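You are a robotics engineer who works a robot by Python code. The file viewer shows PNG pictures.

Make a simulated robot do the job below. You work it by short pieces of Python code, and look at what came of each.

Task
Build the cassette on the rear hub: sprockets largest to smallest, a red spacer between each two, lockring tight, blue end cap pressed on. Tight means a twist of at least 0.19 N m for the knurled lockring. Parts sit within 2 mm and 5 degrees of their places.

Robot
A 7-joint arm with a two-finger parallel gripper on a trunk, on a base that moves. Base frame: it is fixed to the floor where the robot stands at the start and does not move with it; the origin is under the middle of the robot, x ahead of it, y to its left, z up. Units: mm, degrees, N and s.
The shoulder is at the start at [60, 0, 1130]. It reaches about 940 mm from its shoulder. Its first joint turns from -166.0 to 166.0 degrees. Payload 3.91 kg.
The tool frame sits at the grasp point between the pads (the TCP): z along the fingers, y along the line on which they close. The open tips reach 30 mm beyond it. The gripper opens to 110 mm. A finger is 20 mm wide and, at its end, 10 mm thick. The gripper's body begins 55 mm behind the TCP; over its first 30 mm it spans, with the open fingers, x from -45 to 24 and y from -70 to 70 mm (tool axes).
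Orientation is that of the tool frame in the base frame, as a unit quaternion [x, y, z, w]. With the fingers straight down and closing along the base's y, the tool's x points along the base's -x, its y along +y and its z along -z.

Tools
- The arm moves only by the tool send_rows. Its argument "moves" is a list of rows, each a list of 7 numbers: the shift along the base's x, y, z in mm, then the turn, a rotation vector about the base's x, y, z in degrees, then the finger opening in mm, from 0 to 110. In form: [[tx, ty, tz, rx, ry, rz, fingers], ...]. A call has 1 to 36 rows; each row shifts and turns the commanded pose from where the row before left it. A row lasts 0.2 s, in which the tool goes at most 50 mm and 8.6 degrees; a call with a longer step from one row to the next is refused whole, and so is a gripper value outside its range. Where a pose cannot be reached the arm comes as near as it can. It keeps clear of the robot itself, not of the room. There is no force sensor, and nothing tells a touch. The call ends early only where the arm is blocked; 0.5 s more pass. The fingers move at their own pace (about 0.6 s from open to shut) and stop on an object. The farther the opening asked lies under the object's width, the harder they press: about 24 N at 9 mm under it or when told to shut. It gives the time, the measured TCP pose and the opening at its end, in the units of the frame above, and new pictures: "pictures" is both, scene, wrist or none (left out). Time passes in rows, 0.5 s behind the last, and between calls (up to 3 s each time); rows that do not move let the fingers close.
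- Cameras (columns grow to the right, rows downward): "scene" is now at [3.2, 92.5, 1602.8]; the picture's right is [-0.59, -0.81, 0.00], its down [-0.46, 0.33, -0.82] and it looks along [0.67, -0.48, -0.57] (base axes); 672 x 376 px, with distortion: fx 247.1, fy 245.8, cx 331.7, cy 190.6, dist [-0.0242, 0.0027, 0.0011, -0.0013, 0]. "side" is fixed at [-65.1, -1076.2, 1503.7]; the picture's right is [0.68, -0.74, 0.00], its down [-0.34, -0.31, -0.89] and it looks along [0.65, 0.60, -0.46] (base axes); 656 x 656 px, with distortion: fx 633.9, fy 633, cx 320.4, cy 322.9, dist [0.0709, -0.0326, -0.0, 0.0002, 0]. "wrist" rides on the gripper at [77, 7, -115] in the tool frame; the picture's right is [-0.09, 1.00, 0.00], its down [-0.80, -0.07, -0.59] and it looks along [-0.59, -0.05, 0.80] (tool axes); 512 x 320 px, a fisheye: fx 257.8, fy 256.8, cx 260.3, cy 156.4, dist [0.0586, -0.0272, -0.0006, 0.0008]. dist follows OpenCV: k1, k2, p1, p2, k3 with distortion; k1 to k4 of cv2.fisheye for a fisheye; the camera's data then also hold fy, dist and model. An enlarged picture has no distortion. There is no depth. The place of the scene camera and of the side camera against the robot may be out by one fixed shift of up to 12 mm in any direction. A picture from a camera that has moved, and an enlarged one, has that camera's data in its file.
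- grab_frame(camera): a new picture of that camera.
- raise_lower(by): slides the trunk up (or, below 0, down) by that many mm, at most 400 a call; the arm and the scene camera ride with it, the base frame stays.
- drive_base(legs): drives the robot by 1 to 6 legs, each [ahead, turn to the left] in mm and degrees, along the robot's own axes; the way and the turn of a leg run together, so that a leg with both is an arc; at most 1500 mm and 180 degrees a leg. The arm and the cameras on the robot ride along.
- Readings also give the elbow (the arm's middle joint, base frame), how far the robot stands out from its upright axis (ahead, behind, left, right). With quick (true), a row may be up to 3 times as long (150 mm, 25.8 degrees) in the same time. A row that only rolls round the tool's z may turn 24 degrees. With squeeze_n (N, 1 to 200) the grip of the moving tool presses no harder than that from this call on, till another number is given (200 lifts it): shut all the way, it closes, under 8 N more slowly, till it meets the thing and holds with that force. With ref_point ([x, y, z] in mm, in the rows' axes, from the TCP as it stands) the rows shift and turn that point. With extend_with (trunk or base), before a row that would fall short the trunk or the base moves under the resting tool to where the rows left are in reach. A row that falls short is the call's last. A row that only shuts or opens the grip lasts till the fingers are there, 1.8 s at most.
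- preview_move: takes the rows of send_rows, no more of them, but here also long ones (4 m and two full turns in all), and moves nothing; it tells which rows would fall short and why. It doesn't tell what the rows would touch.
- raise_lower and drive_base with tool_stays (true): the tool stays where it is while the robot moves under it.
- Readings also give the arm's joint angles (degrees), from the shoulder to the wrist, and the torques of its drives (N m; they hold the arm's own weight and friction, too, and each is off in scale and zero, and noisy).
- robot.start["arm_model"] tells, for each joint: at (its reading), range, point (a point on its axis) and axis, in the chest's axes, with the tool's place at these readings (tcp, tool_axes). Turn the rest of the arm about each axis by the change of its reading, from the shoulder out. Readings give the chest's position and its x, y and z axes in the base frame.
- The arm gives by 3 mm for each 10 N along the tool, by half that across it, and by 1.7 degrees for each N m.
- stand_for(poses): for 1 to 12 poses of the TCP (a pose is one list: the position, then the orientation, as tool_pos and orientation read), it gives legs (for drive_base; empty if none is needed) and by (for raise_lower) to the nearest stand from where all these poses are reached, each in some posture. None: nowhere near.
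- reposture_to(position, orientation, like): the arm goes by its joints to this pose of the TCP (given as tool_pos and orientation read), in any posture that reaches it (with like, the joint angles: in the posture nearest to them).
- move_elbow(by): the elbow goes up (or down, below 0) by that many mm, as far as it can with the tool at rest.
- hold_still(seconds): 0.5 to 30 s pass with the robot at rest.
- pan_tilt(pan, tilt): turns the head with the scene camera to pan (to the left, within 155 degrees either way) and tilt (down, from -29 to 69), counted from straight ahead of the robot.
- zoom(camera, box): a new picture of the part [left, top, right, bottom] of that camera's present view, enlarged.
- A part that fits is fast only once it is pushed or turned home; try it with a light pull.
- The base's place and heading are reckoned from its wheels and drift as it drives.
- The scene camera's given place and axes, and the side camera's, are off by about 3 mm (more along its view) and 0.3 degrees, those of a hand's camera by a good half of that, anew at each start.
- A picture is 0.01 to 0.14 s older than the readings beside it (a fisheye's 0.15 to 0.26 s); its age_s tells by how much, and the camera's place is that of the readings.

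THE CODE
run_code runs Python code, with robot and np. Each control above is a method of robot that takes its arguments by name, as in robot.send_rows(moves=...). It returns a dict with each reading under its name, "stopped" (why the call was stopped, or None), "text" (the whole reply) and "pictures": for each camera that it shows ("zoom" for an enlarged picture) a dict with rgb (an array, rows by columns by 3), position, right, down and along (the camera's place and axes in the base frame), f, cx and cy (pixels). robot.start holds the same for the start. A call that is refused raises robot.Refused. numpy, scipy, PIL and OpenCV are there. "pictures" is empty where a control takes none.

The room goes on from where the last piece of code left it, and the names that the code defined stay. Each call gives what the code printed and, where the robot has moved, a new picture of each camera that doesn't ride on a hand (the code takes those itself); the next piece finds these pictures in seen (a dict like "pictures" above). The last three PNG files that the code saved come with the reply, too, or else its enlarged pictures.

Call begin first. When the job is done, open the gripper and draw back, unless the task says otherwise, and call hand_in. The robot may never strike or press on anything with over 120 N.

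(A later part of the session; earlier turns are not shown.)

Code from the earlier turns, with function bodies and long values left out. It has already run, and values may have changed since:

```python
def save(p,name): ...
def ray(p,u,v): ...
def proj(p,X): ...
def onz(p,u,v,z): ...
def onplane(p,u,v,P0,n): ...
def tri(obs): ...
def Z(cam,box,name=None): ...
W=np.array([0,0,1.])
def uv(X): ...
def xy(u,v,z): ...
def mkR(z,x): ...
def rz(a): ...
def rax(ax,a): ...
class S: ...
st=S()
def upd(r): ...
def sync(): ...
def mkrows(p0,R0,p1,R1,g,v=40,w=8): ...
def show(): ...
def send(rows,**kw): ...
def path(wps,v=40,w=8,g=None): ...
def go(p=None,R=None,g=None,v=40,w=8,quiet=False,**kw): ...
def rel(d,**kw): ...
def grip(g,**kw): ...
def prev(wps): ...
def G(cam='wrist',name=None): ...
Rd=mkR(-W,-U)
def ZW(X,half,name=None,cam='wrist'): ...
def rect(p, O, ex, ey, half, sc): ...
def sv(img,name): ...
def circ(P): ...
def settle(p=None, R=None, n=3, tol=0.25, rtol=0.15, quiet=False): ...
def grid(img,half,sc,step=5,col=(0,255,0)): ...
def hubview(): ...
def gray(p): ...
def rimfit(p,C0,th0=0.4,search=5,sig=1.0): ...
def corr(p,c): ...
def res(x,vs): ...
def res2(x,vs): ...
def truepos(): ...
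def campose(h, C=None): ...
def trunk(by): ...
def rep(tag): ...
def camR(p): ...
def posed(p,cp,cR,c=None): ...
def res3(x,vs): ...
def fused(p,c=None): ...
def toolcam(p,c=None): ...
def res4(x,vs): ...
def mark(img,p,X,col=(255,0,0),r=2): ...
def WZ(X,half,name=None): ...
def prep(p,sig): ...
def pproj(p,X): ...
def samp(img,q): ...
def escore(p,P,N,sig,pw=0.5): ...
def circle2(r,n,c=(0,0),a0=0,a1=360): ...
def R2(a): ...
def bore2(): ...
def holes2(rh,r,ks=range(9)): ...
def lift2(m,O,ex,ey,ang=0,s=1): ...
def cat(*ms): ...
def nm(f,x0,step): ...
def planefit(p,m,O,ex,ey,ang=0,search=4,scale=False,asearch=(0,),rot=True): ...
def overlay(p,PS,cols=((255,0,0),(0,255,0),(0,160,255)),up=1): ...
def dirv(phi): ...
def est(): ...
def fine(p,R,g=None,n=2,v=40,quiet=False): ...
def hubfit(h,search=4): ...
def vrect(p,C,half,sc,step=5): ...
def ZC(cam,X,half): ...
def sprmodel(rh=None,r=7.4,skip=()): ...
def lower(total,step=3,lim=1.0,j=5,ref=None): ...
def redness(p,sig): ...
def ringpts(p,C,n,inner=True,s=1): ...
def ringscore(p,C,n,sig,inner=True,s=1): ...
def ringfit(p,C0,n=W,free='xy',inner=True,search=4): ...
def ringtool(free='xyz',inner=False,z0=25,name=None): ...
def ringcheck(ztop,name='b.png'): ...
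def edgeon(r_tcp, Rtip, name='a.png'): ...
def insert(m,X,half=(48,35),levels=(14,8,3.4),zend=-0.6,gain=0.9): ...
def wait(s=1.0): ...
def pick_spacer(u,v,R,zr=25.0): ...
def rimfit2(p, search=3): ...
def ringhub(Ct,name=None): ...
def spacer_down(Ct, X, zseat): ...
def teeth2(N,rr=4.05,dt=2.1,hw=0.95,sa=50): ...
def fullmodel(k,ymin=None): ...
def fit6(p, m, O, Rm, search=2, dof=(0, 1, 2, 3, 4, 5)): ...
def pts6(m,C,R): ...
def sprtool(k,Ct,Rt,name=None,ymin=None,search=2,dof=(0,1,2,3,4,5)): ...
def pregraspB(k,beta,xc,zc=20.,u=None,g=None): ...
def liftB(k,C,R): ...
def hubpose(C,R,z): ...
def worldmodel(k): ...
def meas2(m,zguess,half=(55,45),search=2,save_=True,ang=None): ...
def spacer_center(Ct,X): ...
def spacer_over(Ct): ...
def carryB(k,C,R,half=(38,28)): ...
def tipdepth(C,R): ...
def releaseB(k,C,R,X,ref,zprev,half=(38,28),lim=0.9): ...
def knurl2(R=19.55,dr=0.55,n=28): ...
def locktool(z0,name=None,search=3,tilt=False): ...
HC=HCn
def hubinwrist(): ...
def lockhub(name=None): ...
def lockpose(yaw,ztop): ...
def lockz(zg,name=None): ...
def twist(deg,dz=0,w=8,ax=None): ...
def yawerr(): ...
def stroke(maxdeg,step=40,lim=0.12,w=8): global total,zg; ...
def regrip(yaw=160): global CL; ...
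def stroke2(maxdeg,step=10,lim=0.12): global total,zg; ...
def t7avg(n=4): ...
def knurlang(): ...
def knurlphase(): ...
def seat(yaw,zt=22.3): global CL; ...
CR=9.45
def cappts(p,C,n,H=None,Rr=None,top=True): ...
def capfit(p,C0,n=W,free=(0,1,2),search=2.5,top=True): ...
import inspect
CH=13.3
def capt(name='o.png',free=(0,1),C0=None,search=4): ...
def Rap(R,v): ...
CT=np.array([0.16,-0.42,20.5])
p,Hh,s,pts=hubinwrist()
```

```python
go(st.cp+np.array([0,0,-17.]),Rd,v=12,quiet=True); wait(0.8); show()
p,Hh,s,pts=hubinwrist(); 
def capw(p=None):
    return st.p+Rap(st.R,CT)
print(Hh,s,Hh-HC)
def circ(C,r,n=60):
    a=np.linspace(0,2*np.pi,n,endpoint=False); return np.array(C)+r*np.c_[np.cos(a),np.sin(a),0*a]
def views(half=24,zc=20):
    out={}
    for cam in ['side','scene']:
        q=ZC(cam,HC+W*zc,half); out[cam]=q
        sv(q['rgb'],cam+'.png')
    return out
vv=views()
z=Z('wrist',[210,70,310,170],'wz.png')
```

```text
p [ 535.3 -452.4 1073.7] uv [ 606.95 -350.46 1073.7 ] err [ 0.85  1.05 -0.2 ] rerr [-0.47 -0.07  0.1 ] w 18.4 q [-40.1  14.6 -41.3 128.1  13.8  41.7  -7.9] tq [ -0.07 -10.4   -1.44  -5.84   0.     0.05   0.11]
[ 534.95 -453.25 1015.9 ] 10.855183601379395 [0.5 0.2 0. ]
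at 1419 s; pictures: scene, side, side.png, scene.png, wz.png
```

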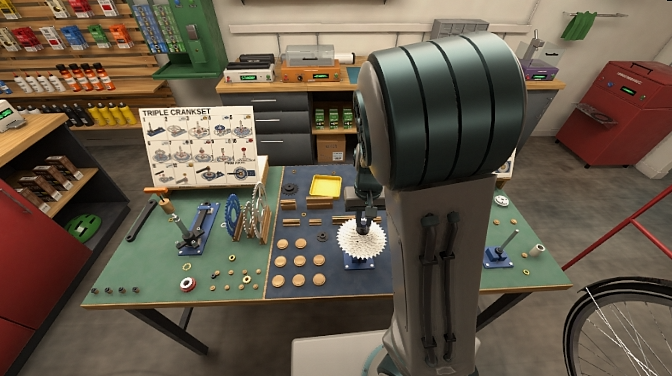

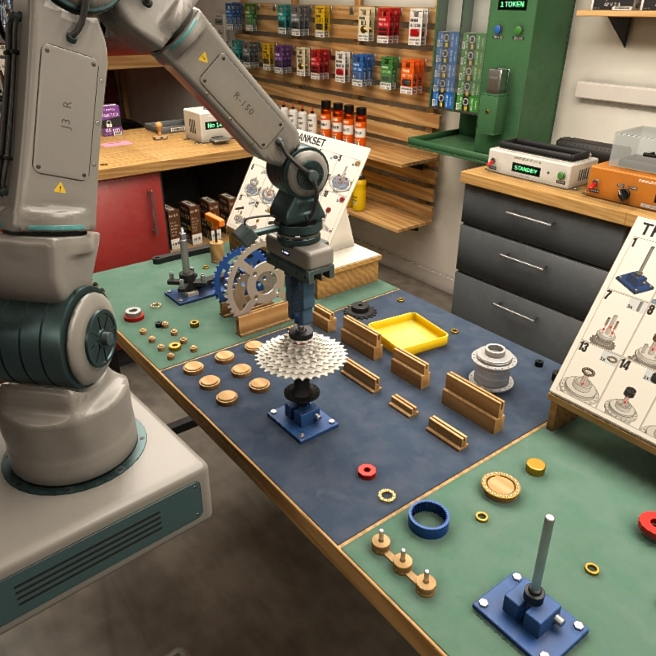

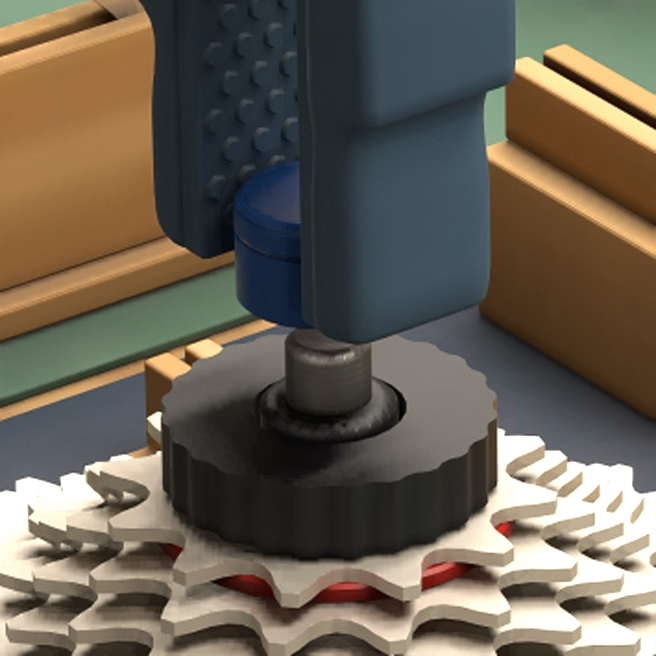

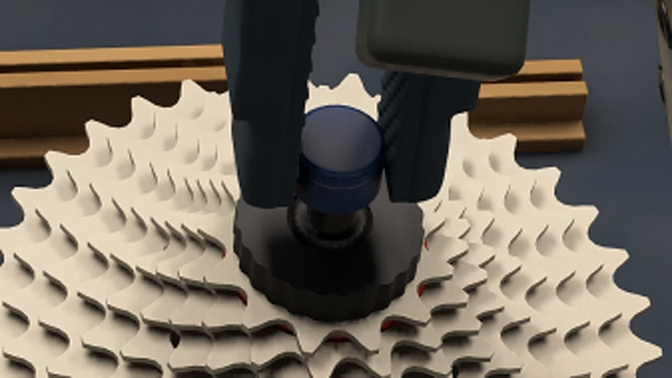

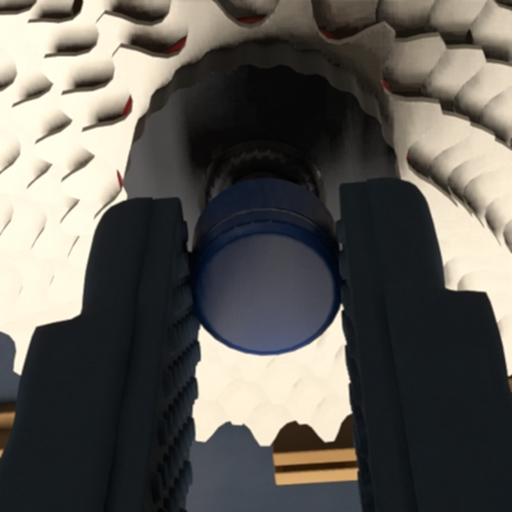

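```python
q=vv['side']
Cw=capw(); print('cap top by readings',Cw-HC)
Ctop=HC+W*(Cw[2]-HC[2])
o=overlay(q,[np.r_[circ(HC+W*19,4.3),circ(HC+W*11.5,5),circ(HC+W*9.6,19.5,120),circ(HC+W*9.6,8.7)],np.r_[circ(Ctop-W*CH,CR),circ(Ctop-W*1,CR)]])
sv(o,'side.png')
zf=fused(z)
o=overlay(zf,[np.r_[circ(Hh+W*9.6,19.5,120),circ(Hh+W*9.6,8.7)],np.r_[circ(Hh+W*(Cw[2]-HC[2]-CH),CR),circ(Hh+W*(Cw[2]-HC[2]),CR-1)]])
sv(o,'wz.png')
Cf,H,s=capfit(zf,Cw,free=(0,1)); print('cap in fused wrist - hub in wrist',Cf-Hh,s)
g=G('wrist'); print(g['position'],st.p,fused(g)['position'])
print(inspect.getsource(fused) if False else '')
```

```text
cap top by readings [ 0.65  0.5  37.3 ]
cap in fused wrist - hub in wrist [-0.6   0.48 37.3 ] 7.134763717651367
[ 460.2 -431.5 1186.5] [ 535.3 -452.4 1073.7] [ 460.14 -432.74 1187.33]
at 1419 s; pictures: side.png, wz.png
```

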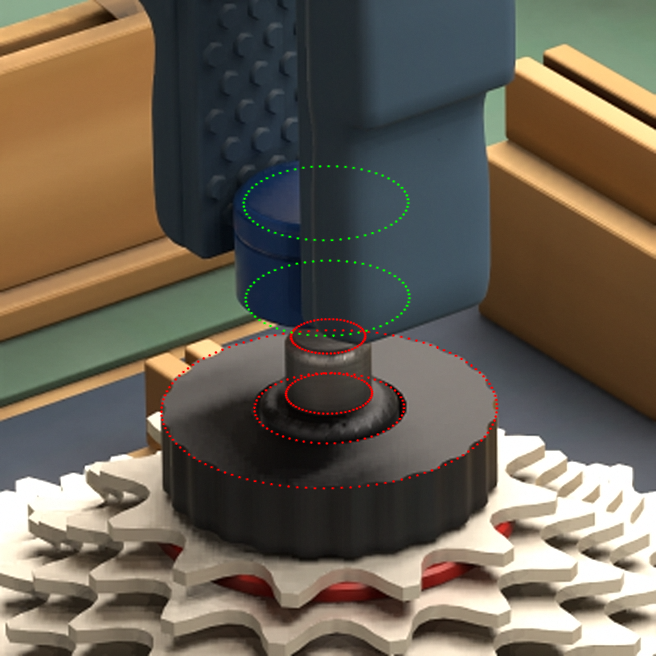

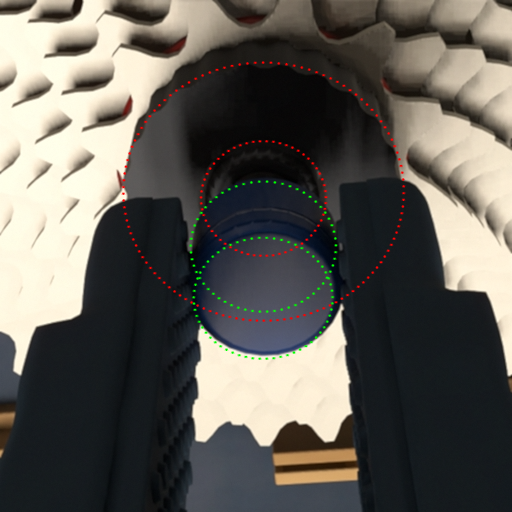

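```python
def capcheck(tag=''):
    wait(0.7); show()
    p,Hh,s,pts=hubinwrist()
    Cw=capw(); h=Cw[2]-HC[2]
    z=Z('wrist',[210,70,310,170]); zf=fused(z)
    Cf,H,s=capfit(zf,Cw,free=(0,1)); print('readings',np.round(Cw-HC,2),'wrist cap-hub',np.round(Cf-Hh,2),round(s,1))
    o=overlay(zf,[np.r_[circ(Hh+W*9.6,19.5,120),circ(Hh+W*9.6,8.7)],np.r_[circ(Hh+W*(h-CH),CR),circ(Hh+W*h,CR-1)]]); sv(o,'wz.png')
    q=ZC('side',HC+W*20,24); Ctop=HC+W*h
    sv(overlay(q,[np.r_[circ(HC+W*11.5,5),circ(HC+W*9.6,19.5,120)],np.r_[circ(Ctop-W*CH,CR),circ(Ctop-W*1,CR)]]),'side.png')
    q2=ZC('scene',HC+W*20,16); sv(q2['rgb'],'scene.png')
    return q,q2,zf
go(st.cp+np.array([0.6,-0.9,-2.]),Rd,v=8,quiet=True)
r=capcheck()
```

```text
p [ 535.8 -453.1 1071.6] uv [ 607.57 -351.06 1071.6 ] err [ 0.75  1.25 -0.3 ] rerr [-0.47 -0.07  0.1 ] w 18.4 q [-39.7  15.  -41.1 128.1  14.3  41.4  -8.4] tq [ -0.22 -10.24  -1.71  -5.86   0.03   0.03   0.08]
readings [ 1.15 -0.2  35.2 ] wrist cap-hub [ 0.85 -0.69 35.2 ] 7.2
at 1420 s; pictures: scene, side, wz.png, side.png, scene.png
```

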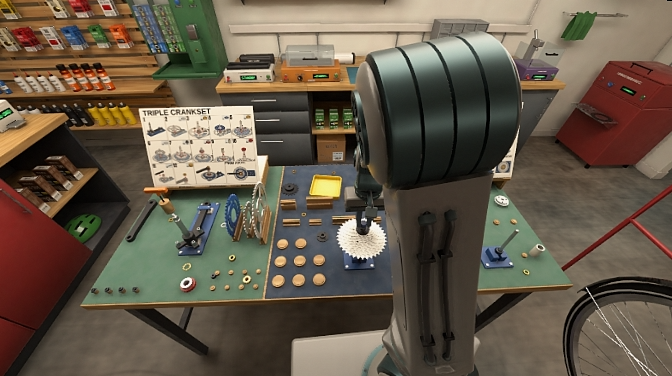

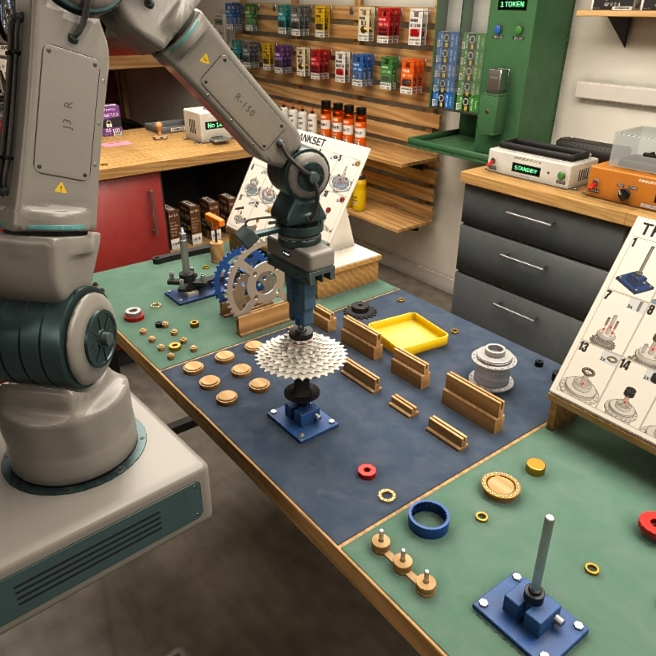

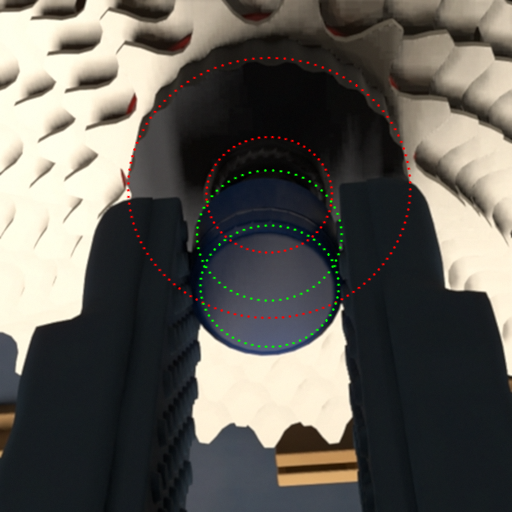

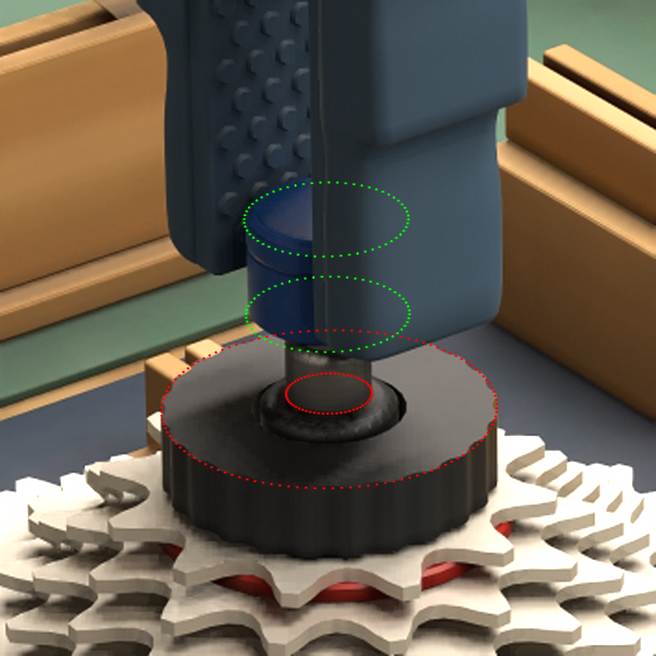

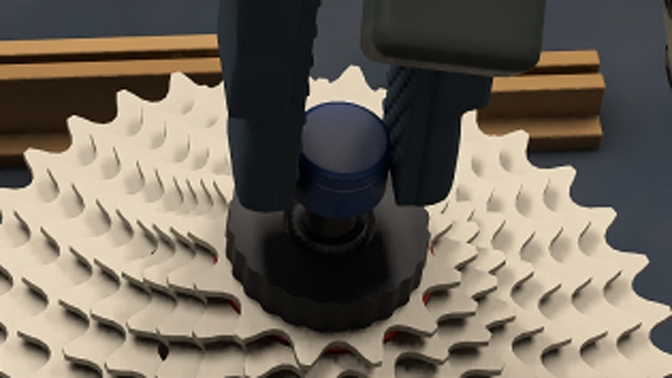

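```python
def step(dz,dxy=(0,0)):
    go(st.cp+np.array([dxy[0],dxy[1],-dz]),Rd,v=6,quiet=True); wait(0.5)
    print('cmd capbot',round(st.cp[2]-CT[2]-CH-HC[2],1),'err',np.round(st.p-st.cp,1),'tq',np.round(st.tq,2))
for i in range(3): step(1.7)
r=capcheck()
```

```text
cmd capbot 20.5 err [ 0.7  0.4 -0.5] tq [ -0.13 -10.44  -1.61  -5.9    0.     0.06   0.1 ]
cmd capbot 18.8 err [ 0.3  0.5 -2.5] tq [ -0.18 -10.64  -1.69  -5.86  -0.01   0.03   0.08]
cmd capbot 17.1 err [ 1.1  1.3 -0.2] tq [  0.05 -10.71  -1.73  -5.81   0.01   0.03   0.08]
p [ 536.2 -453.  1066.6] uv [ 607.95 -350.89 1066.6 ] err [ 1.15  1.35 -0.2 ] rerr [-0.47 -0.07  0.1 ] w 18.4 q [-39.3  15.6 -40.7 128.3  15.   40.7  -9. ] tq [ -0.23 -10.58  -1.79  -5.91   0.02   0.03   0.08]
readings [ 1.55 -0.1  30.2 ] wrist cap-hub [ 1.02 -0.41 30.2 ] 7.0
at 1424 s; pictures: scene, side, wz.png, side.png, scene.png
```

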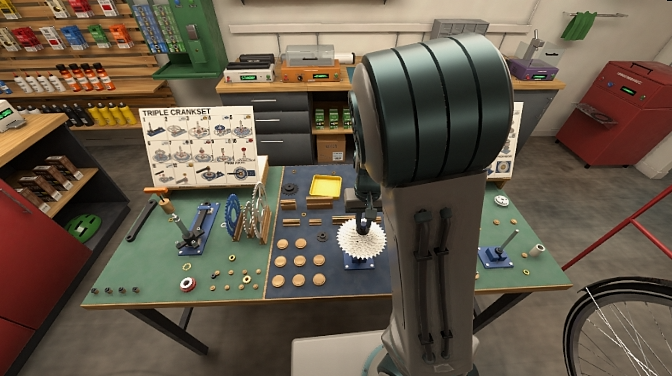

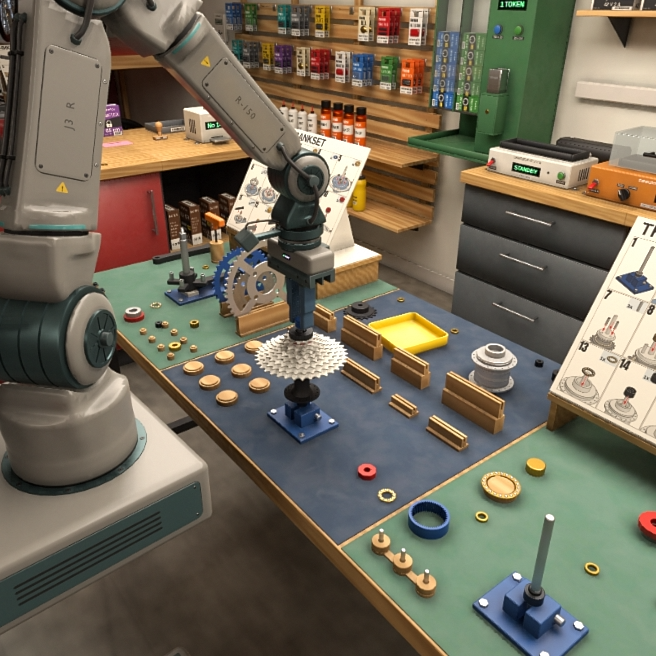

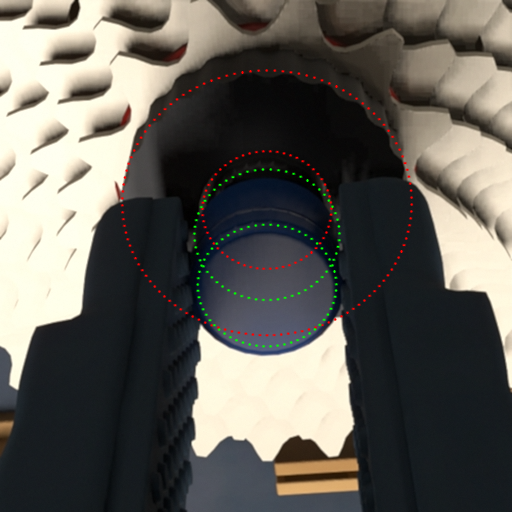

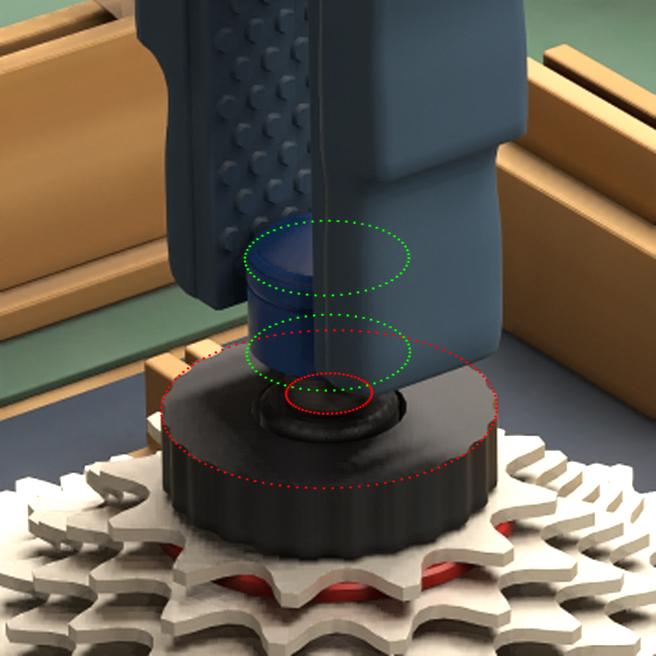

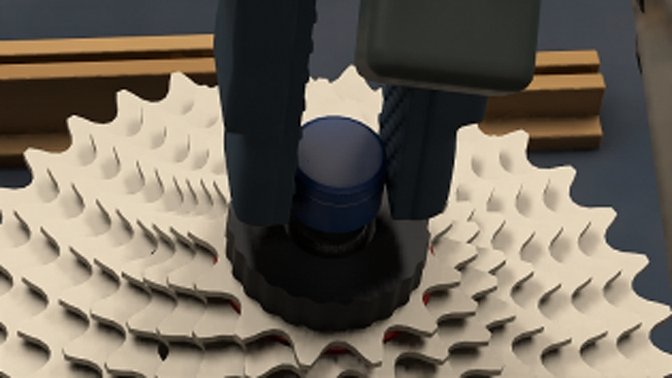

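```python
ref=st.tq[1]
for i in range(4):
    step(1.5,(-0.1,0) if i<2 else (0,0))
    if st.tq[1]-ref>2.0: break
r=capcheck()
```

```text
cmd capbot 15.6 err [1.1 1.8 0.8] tq [-1.02 -9.83 -1.06 -5.45  0.32  0.02  0.14]
cmd capbot 14.1 err [ 0.5  2.3 -0.3] tq [ -0.55 -10.83  -1.17  -6.16   0.25  -0.01   0.09]
cmd capbot 12.6 err [0.5 2.2 1.2] tq [ -0.25 -10.57  -1.45  -5.83   0.12   0.04   0.09]
cmd capbot 11.1 err [ 1.4  0.9 -0.5] tq [ -0.27 -10.59  -1.68  -5.84   0.11   0.05   0.09]
p [ 536.2 -453.4 1060.3] uv [ 608.02 -351.28 1060.3 ] err [ 1.35  0.95 -0.5 ] rerr [-0.45  0.15  0.1 ] w 18.4 q [-38.8  16.3 -40.1 128.7  15.8  39.8  -9.7] tq [ -0.29 -10.73  -1.55  -5.81   0.07   0.     0.08]
readings [ 1.46 -0.5  23.9 ] wrist cap-hub [ 0.58 -0.21 23.9 ] 4.7
at 1428 s; pictures: scene, side, wz.png, side.png, scene.png
```

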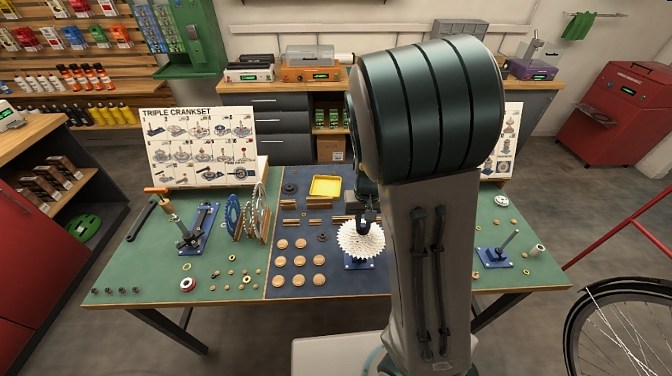

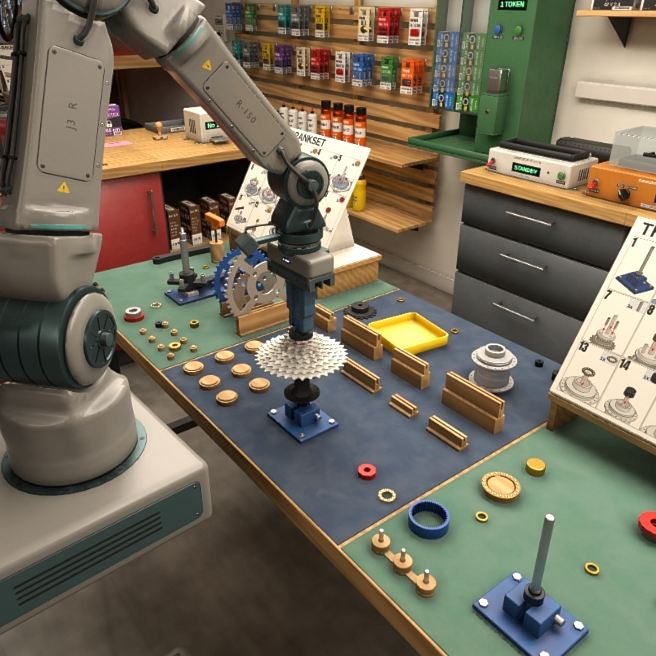

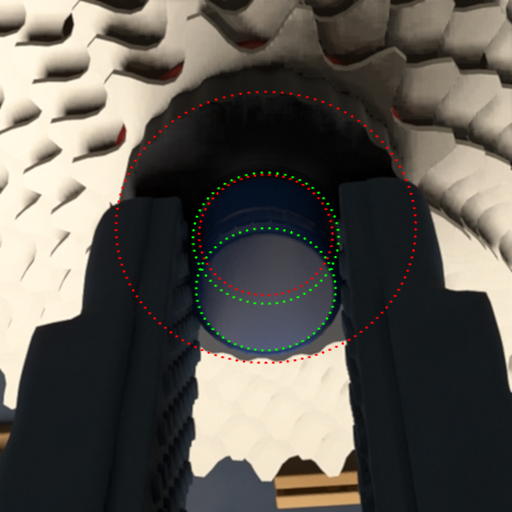

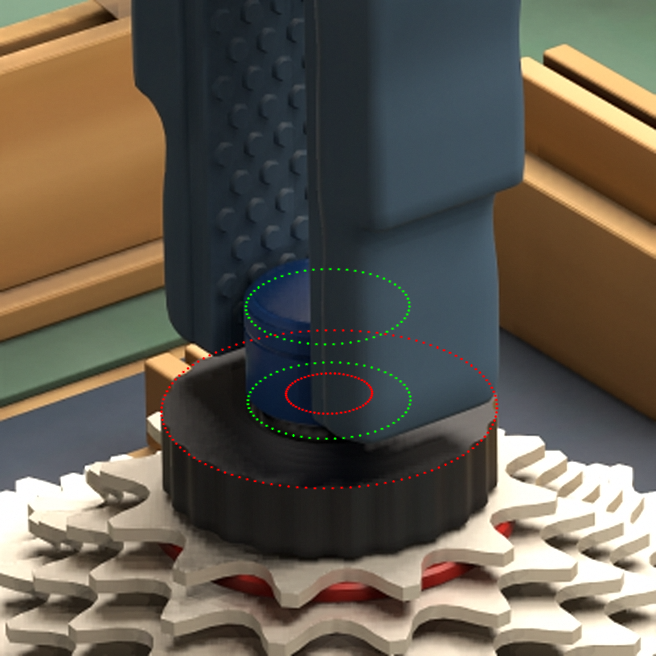

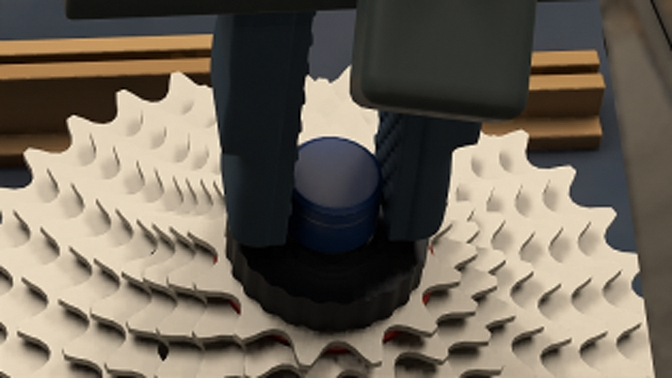

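```python
ref=st.tq[1]
for i in range(4):
    step(1.2)
    if st.tq[1]-ref>2.7: break
r=capcheck()
C,t=capt('o2.png',C0=CT,search=2)
```

```text
cmd capbot 9.9 err [1.4 0.9 0.2] tq [ -0.27 -10.28  -1.53  -5.25   0.07   0.07   0.11]
cmd capbot 8.7 err [1.  0.9 1.4] tq [-0.23 -9.64 -1.22 -4.17  0.02  0.38  0.09]
cmd capbot 7.5 err [1.  0.8 2.6] tq [-0.57 -8.33 -1.16 -3.77  0.03  0.    0.12]
cmd capbot 6.3 err [1.  1.1 4. ] tq [-0.1  -7.05 -0.93 -2.96  0.11 -0.12  0.07]
p [ 535.9 -453.2 1060. ] uv [ 607.69 -351.14 1060.  ] err [1.05 1.15 4.  ] rerr [-0.46  0.04  0.1 ] w 18.4 q [-38.5  16.5 -39.9 128.7  16.1  39.5 -10. ] tq [-0.09 -7.03 -0.87 -2.96  0.1  -0.17  0.08]
readings [ 1.2 -0.3 23.6] wrist cap-hub [ 0.46 -0.13 23.6 ] 4.8
C0 [ 0.16 -0.42 20.5 ] C [-1.47  0.31 20.5 ] H 13.3 s 4.4
at 1433 s; pictures: scene, side, side.png, scene.png, o2.png
```

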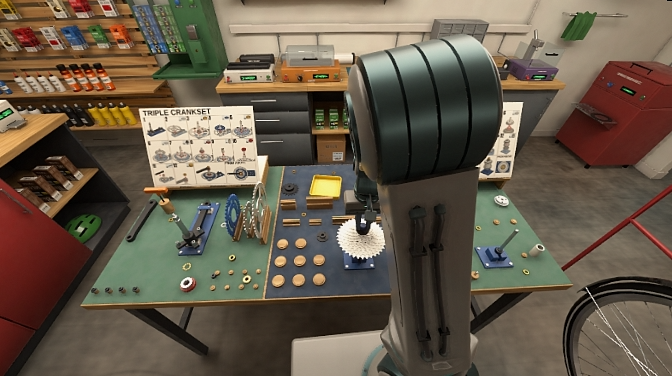

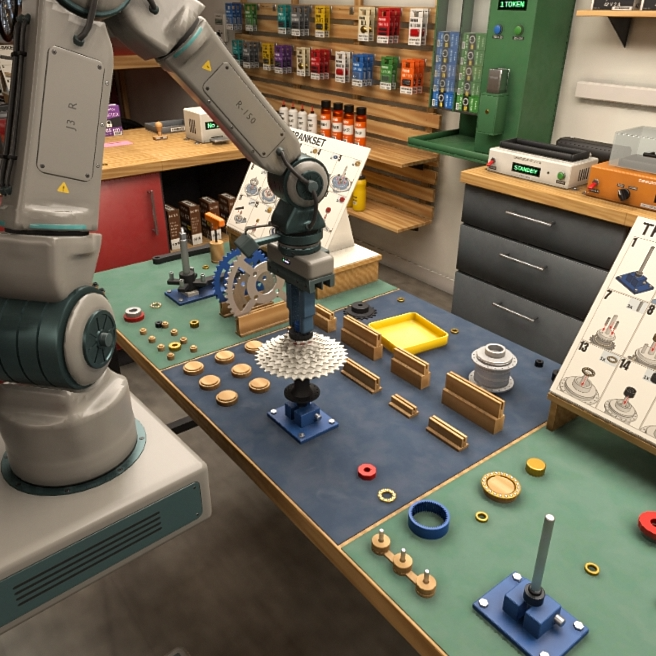

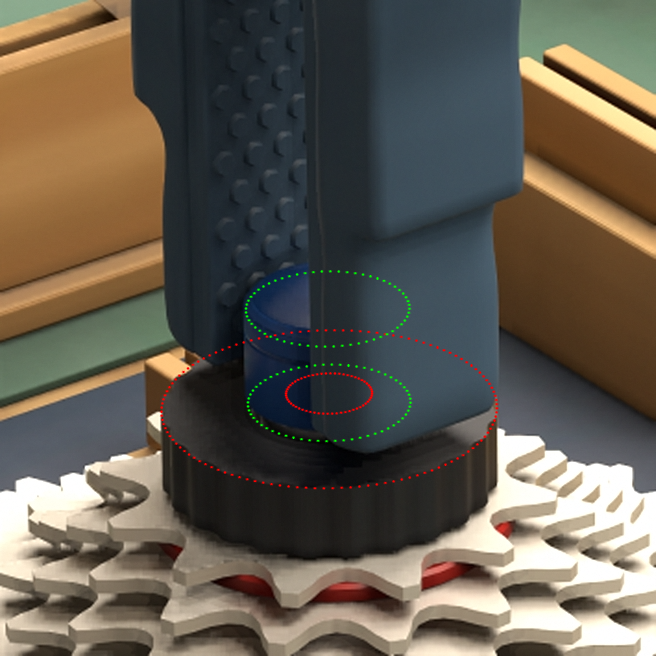

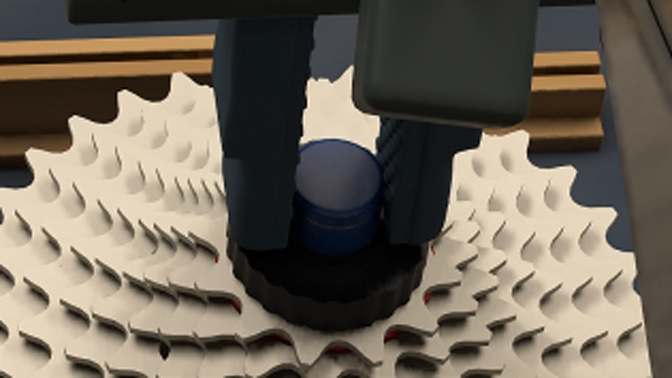

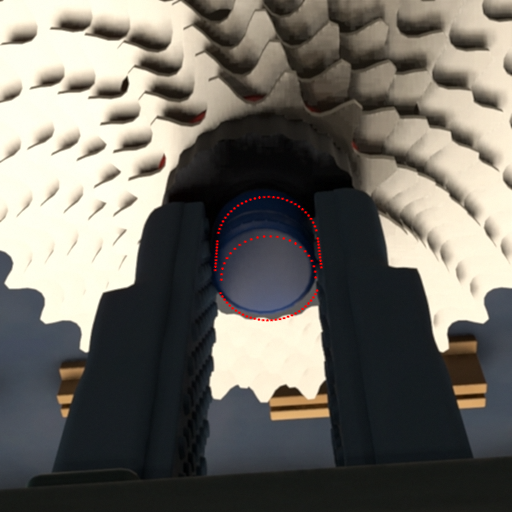

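```python
step(-3.5)
grip(34); wait(0.4)
rel(W*40,v=15); wait(0.6); show()
q=ZC('side',HC+W*17,18); side_before=q; sv(q['rgb'],'side.png')
Cf,H,s=capfit(q,HC+W*24.3,free=(2,)); print('side fit z',Cf-HC,H,s)
q2=ZC('scene',HC+W*17,12); scene_before=q2; sv(q2['rgb'],'scene.png')
z=WZ(HC+W*17,40,'wz.png')
```

```text
cmd capbot 9.8 err [1.  1.  0.7] tq [-0.3  -9.26 -1.21 -3.98  0.04  0.46  0.09]
width 34.1
p [ 535.5 -453.8 1098. ] uv [ 607.4 -351.8 1098. ] err [ 0.65  0.55 -1.5 ] rerr [-0.31  0.37 -0.01] w 34.1 q [-41.   11.4 -42.1 126.2  10.2  46.   -4.8] tq [ 0.28 -9.17 -1.32 -6.15  0.07  0.04  0.04]
p [ 535.2 -453.8 1097.8] uv [ 607.1  -351.85 1097.8 ] err [ 0.35  0.55 -1.7 ] rerr [-0.19  0.48 -0.01] w 34.1 q [-41.   11.5 -42.  126.2  10.2  46.   -4.9] tq [-0.09 -9.27 -1.34 -6.15  0.03  0.03  0.1 ]
side fit z [ 2.81  2.79 22.54] 13.3 6.161506175994873
at 1436 s; pictures: scene, side, side.png, scene.png, wz.png
```

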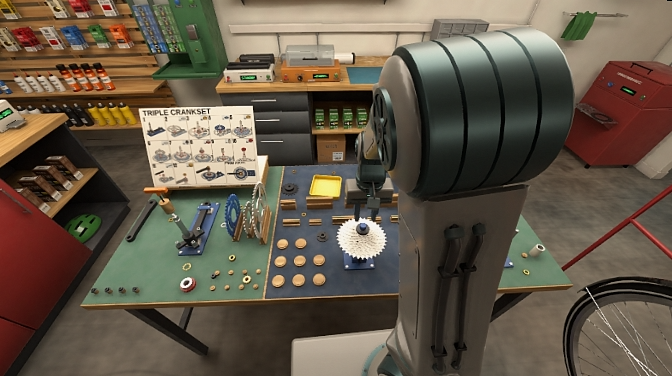

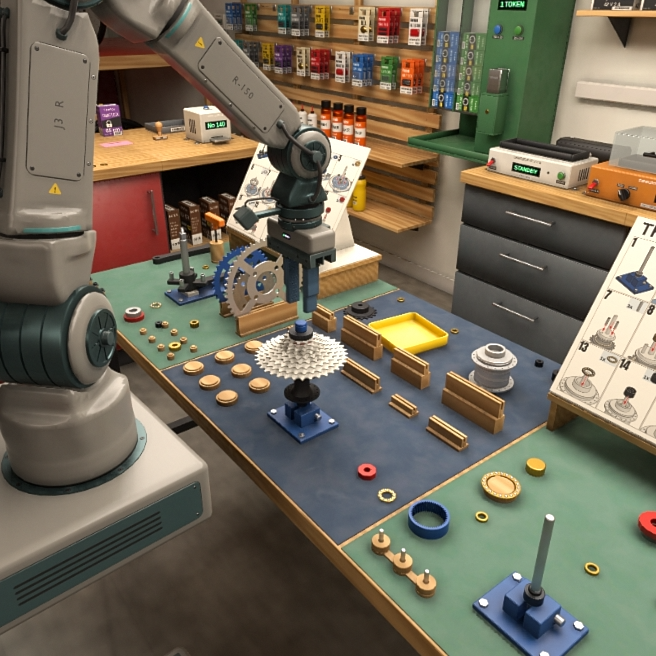

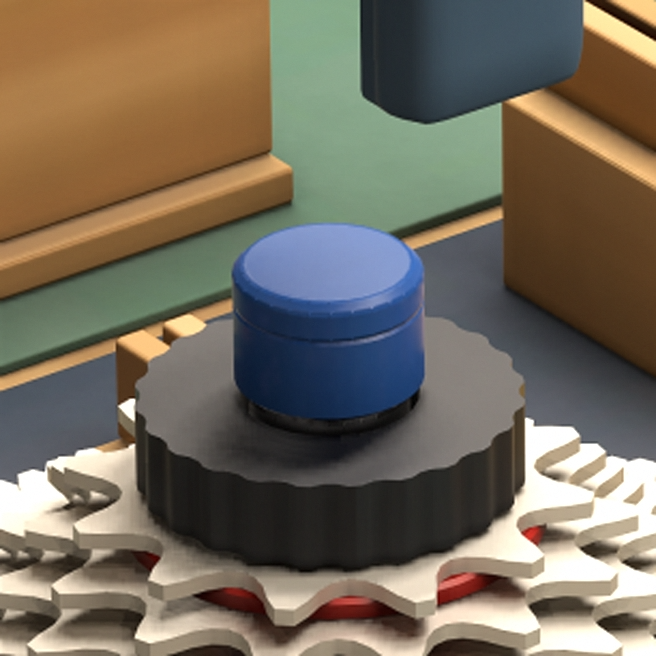

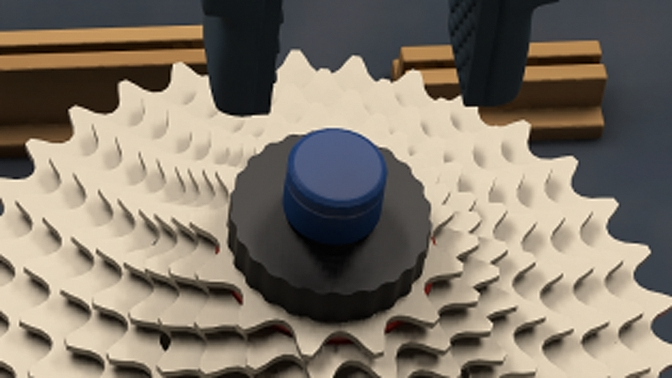

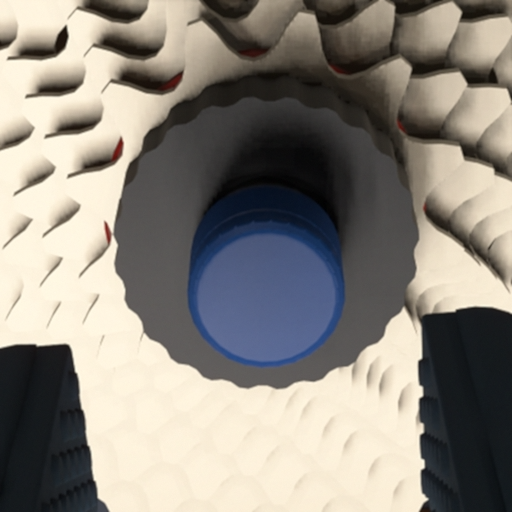

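```python
grip(0); wait(0.5)
go(np.array([HC[0]+0.3,HC[1]-0.6,HC[2]+24.3+30+5]),Rd,v=12,quiet=True); wait(0.6); show()
q=ZC('side',HC+W*20,22); sv(q['rgb'],'side0.png')
ref=st.tq[1]
def pstep(dz):
    go(st.cp+np.array([0,0,-dz]),Rd,v=6,quiet=True); wait(0.5)
    print('cmd tip',round(st.cp[2]-30-HC[2],1),'tip',round(st.p[2]-30-HC[2],1),'err',np.round(st.p-st.cp,1),'tq',np.round(st.tq,2))
for i in range(4): pstep(2.5)
q=ZC('side',HC+W*17,18); sv(q['rgb'],'side1.png')
q2=ZC('scene',HC+W*17,12); sv(q2['rgb'],'scene.png')
```

```text
width 0.2
p [ 534.8 -452.7 1073.4] uv [ 606.51 -350.84 1073.4 ] err [ 0.05  1.35 -1.8 ] rerr [-0.19  0.48 -0.01] w 0.2 q [-39.3  14.5 -40.3 128.   13.5  42.   -7.5] tq [ -0.13 -10.71  -1.69  -5.84   0.02   0.05   0.1 ]
cmd tip 26.8 tip 25.2 err [-0.9  1.8 -1.6] tq [ -0.16 -10.32  -1.7   -5.84   0.02   0.04   0.1 ]
cmd tip 24.3 tip 24.9 err [-0.7  1.9  0.6] tq [ 0.9  -9.72 -1.75 -4.94 -0.19 -0.2   0.08]
cmd tip 21.8 tip 24.9 err [-0.7  2.   3.1] tq [-0.02 -8.05 -1.16 -4.19  0.   -0.14  0.11]
cmd tip 19.3 tip 24.9 err [-0.6  1.9  5.6] tq [ 0.52 -6.35 -1.56 -3.86 -0.18 -0.64  0.11]
at 1443 s; pictures: scene, side, side0.png, side1.png, scene.png
```

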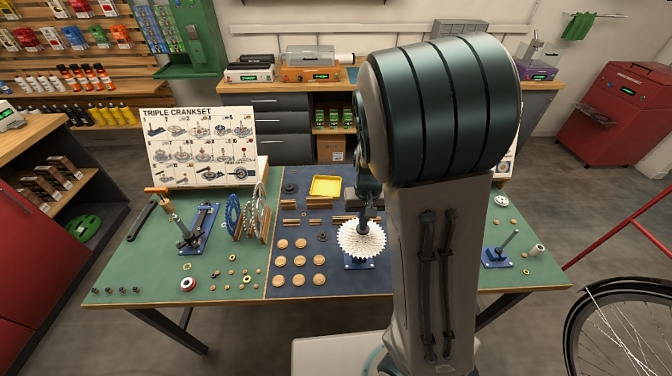

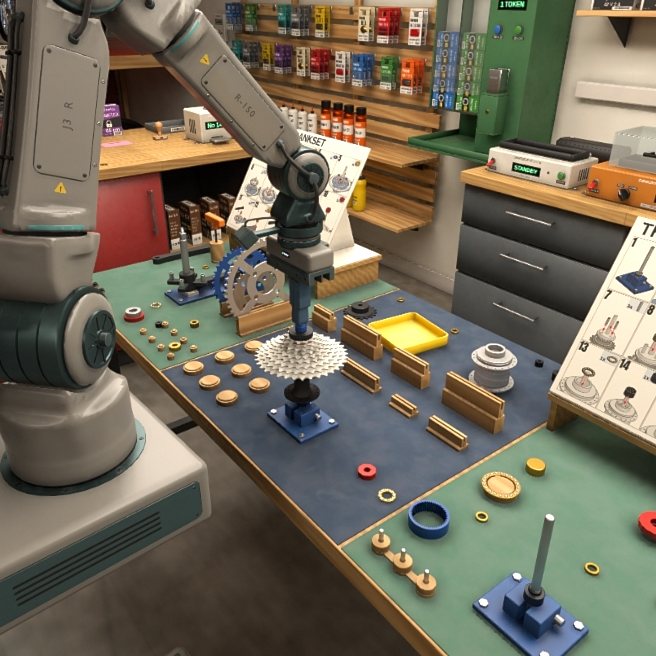

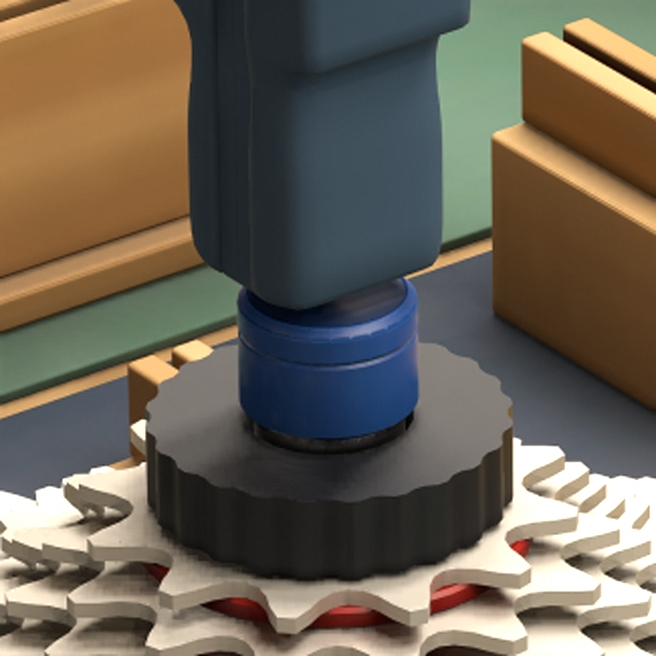

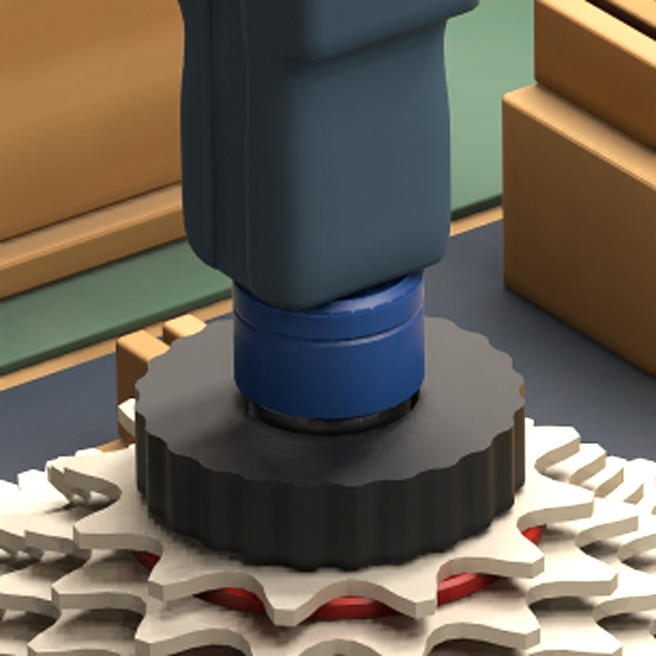

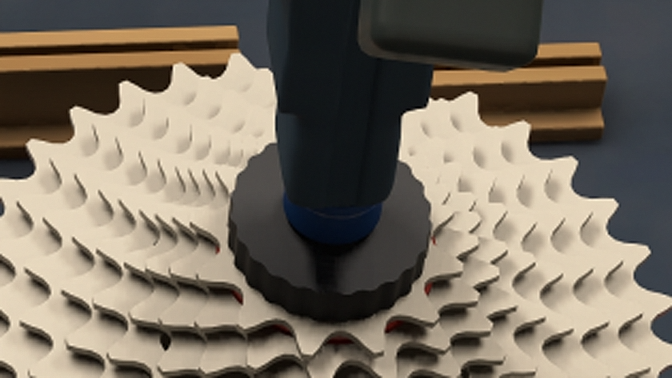

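```python
for i in range(3): pstep(2.5)
wait(0.6)
q=ZC('side',HC+W*17,18); sv(q['rgb'],'side1.png')
```

```text
cmd tip 16.8 tip 24.8 err [-0.6  1.8  8. ] tq [ 0.87 -3.38 -1.21 -1.44 -0.3  -0.9   0.08]
cmd tip 14.3 tip 24.8 err [-0.6  1.8 10.5] tq [ 0.87 -1.67 -0.91 -0.24 -0.25 -0.97  0.1 ]
cmd tip 11.8 tip 24.8 err [-0.6  1.7 13. ] tq [ 0.83 -1.03 -0.96  0.41 -0.28 -1.03  0.07]
at 1446 s; pictures: scene, side, side1.png
```

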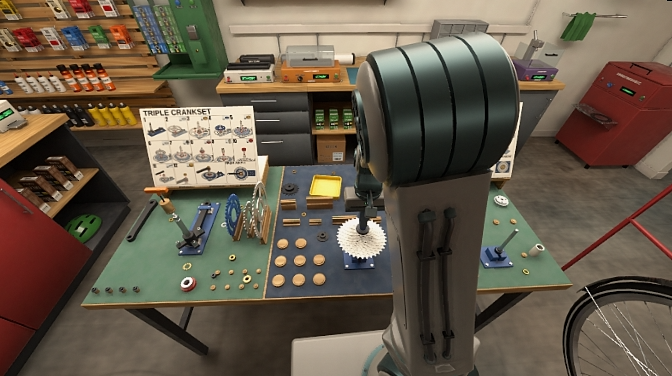

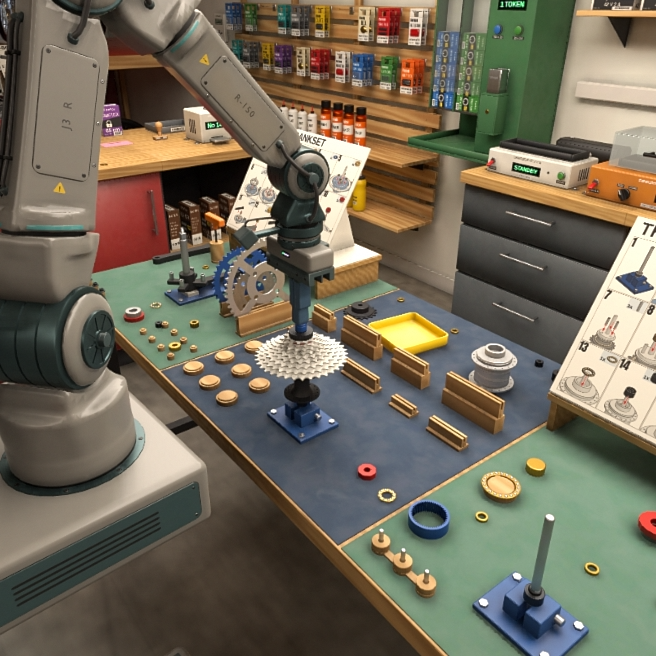

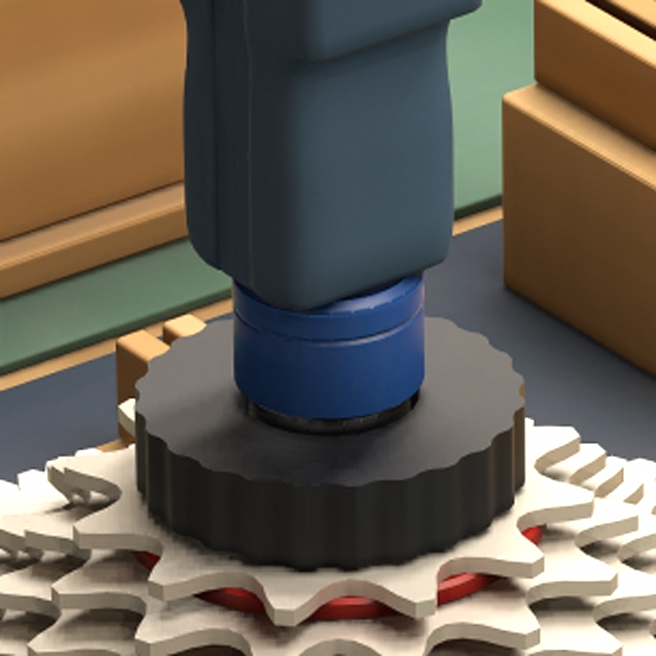

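```python
go(np.array([st.cp[0],st.cp[1],HC[2]+24.5+30+12]),Rd,v=8,quiet=True); wait(0.3)
grip(34); wait(0.4); show()
go(np.array([HC[0]+0.3,HC[1]-0.9,HC[2]+24.5+21.5]),Rd,v=10,quiet=True); wait(0.7); show()
C,t=capt('o2.png',C0=[0,-0.4,21],search=2.5)
q=ZC('side',HC+W*17,18); sv(q['rgb'],'side1.png')
q2=ZC('scene',HC+W*17,12); sv(q2['rgb'],'scene.png')
```

```text
width 34.1
p [ 535.7 -453.4 1082.2] uv [ 607.52 -351.37 1082.2 ] err [ 0.95  0.65 -0.2 ] rerr [-0.31  0.37  0.1 ] w 34.1 q [-39.3  13.5 -40.3 127.2  12.3  43.3  -6.7] tq [-0.16 -9.75 -1.42 -6.09  0.03  0.03  0.08]
p [ 538.3 -453.8 1060.4] uv [ 610.15 -351.3  1060.4 ] err [ 3.55  0.55 -1.5 ] rerr [-0.31  0.37  0.1 ] w 34.1 q [-37.1  16.4 -38.7 128.2  15.5  40.1  -9.7] tq [ -0.02 -11.16  -1.65  -5.64   0.01   0.04   0.11]
C0 [ 0.  -0.4 21. ] C [ 2.08  0.28 21.  ] H 13.3 s 5.83
at 1451 s; pictures: scene, side, o2.png, side1.png, scene.png
```

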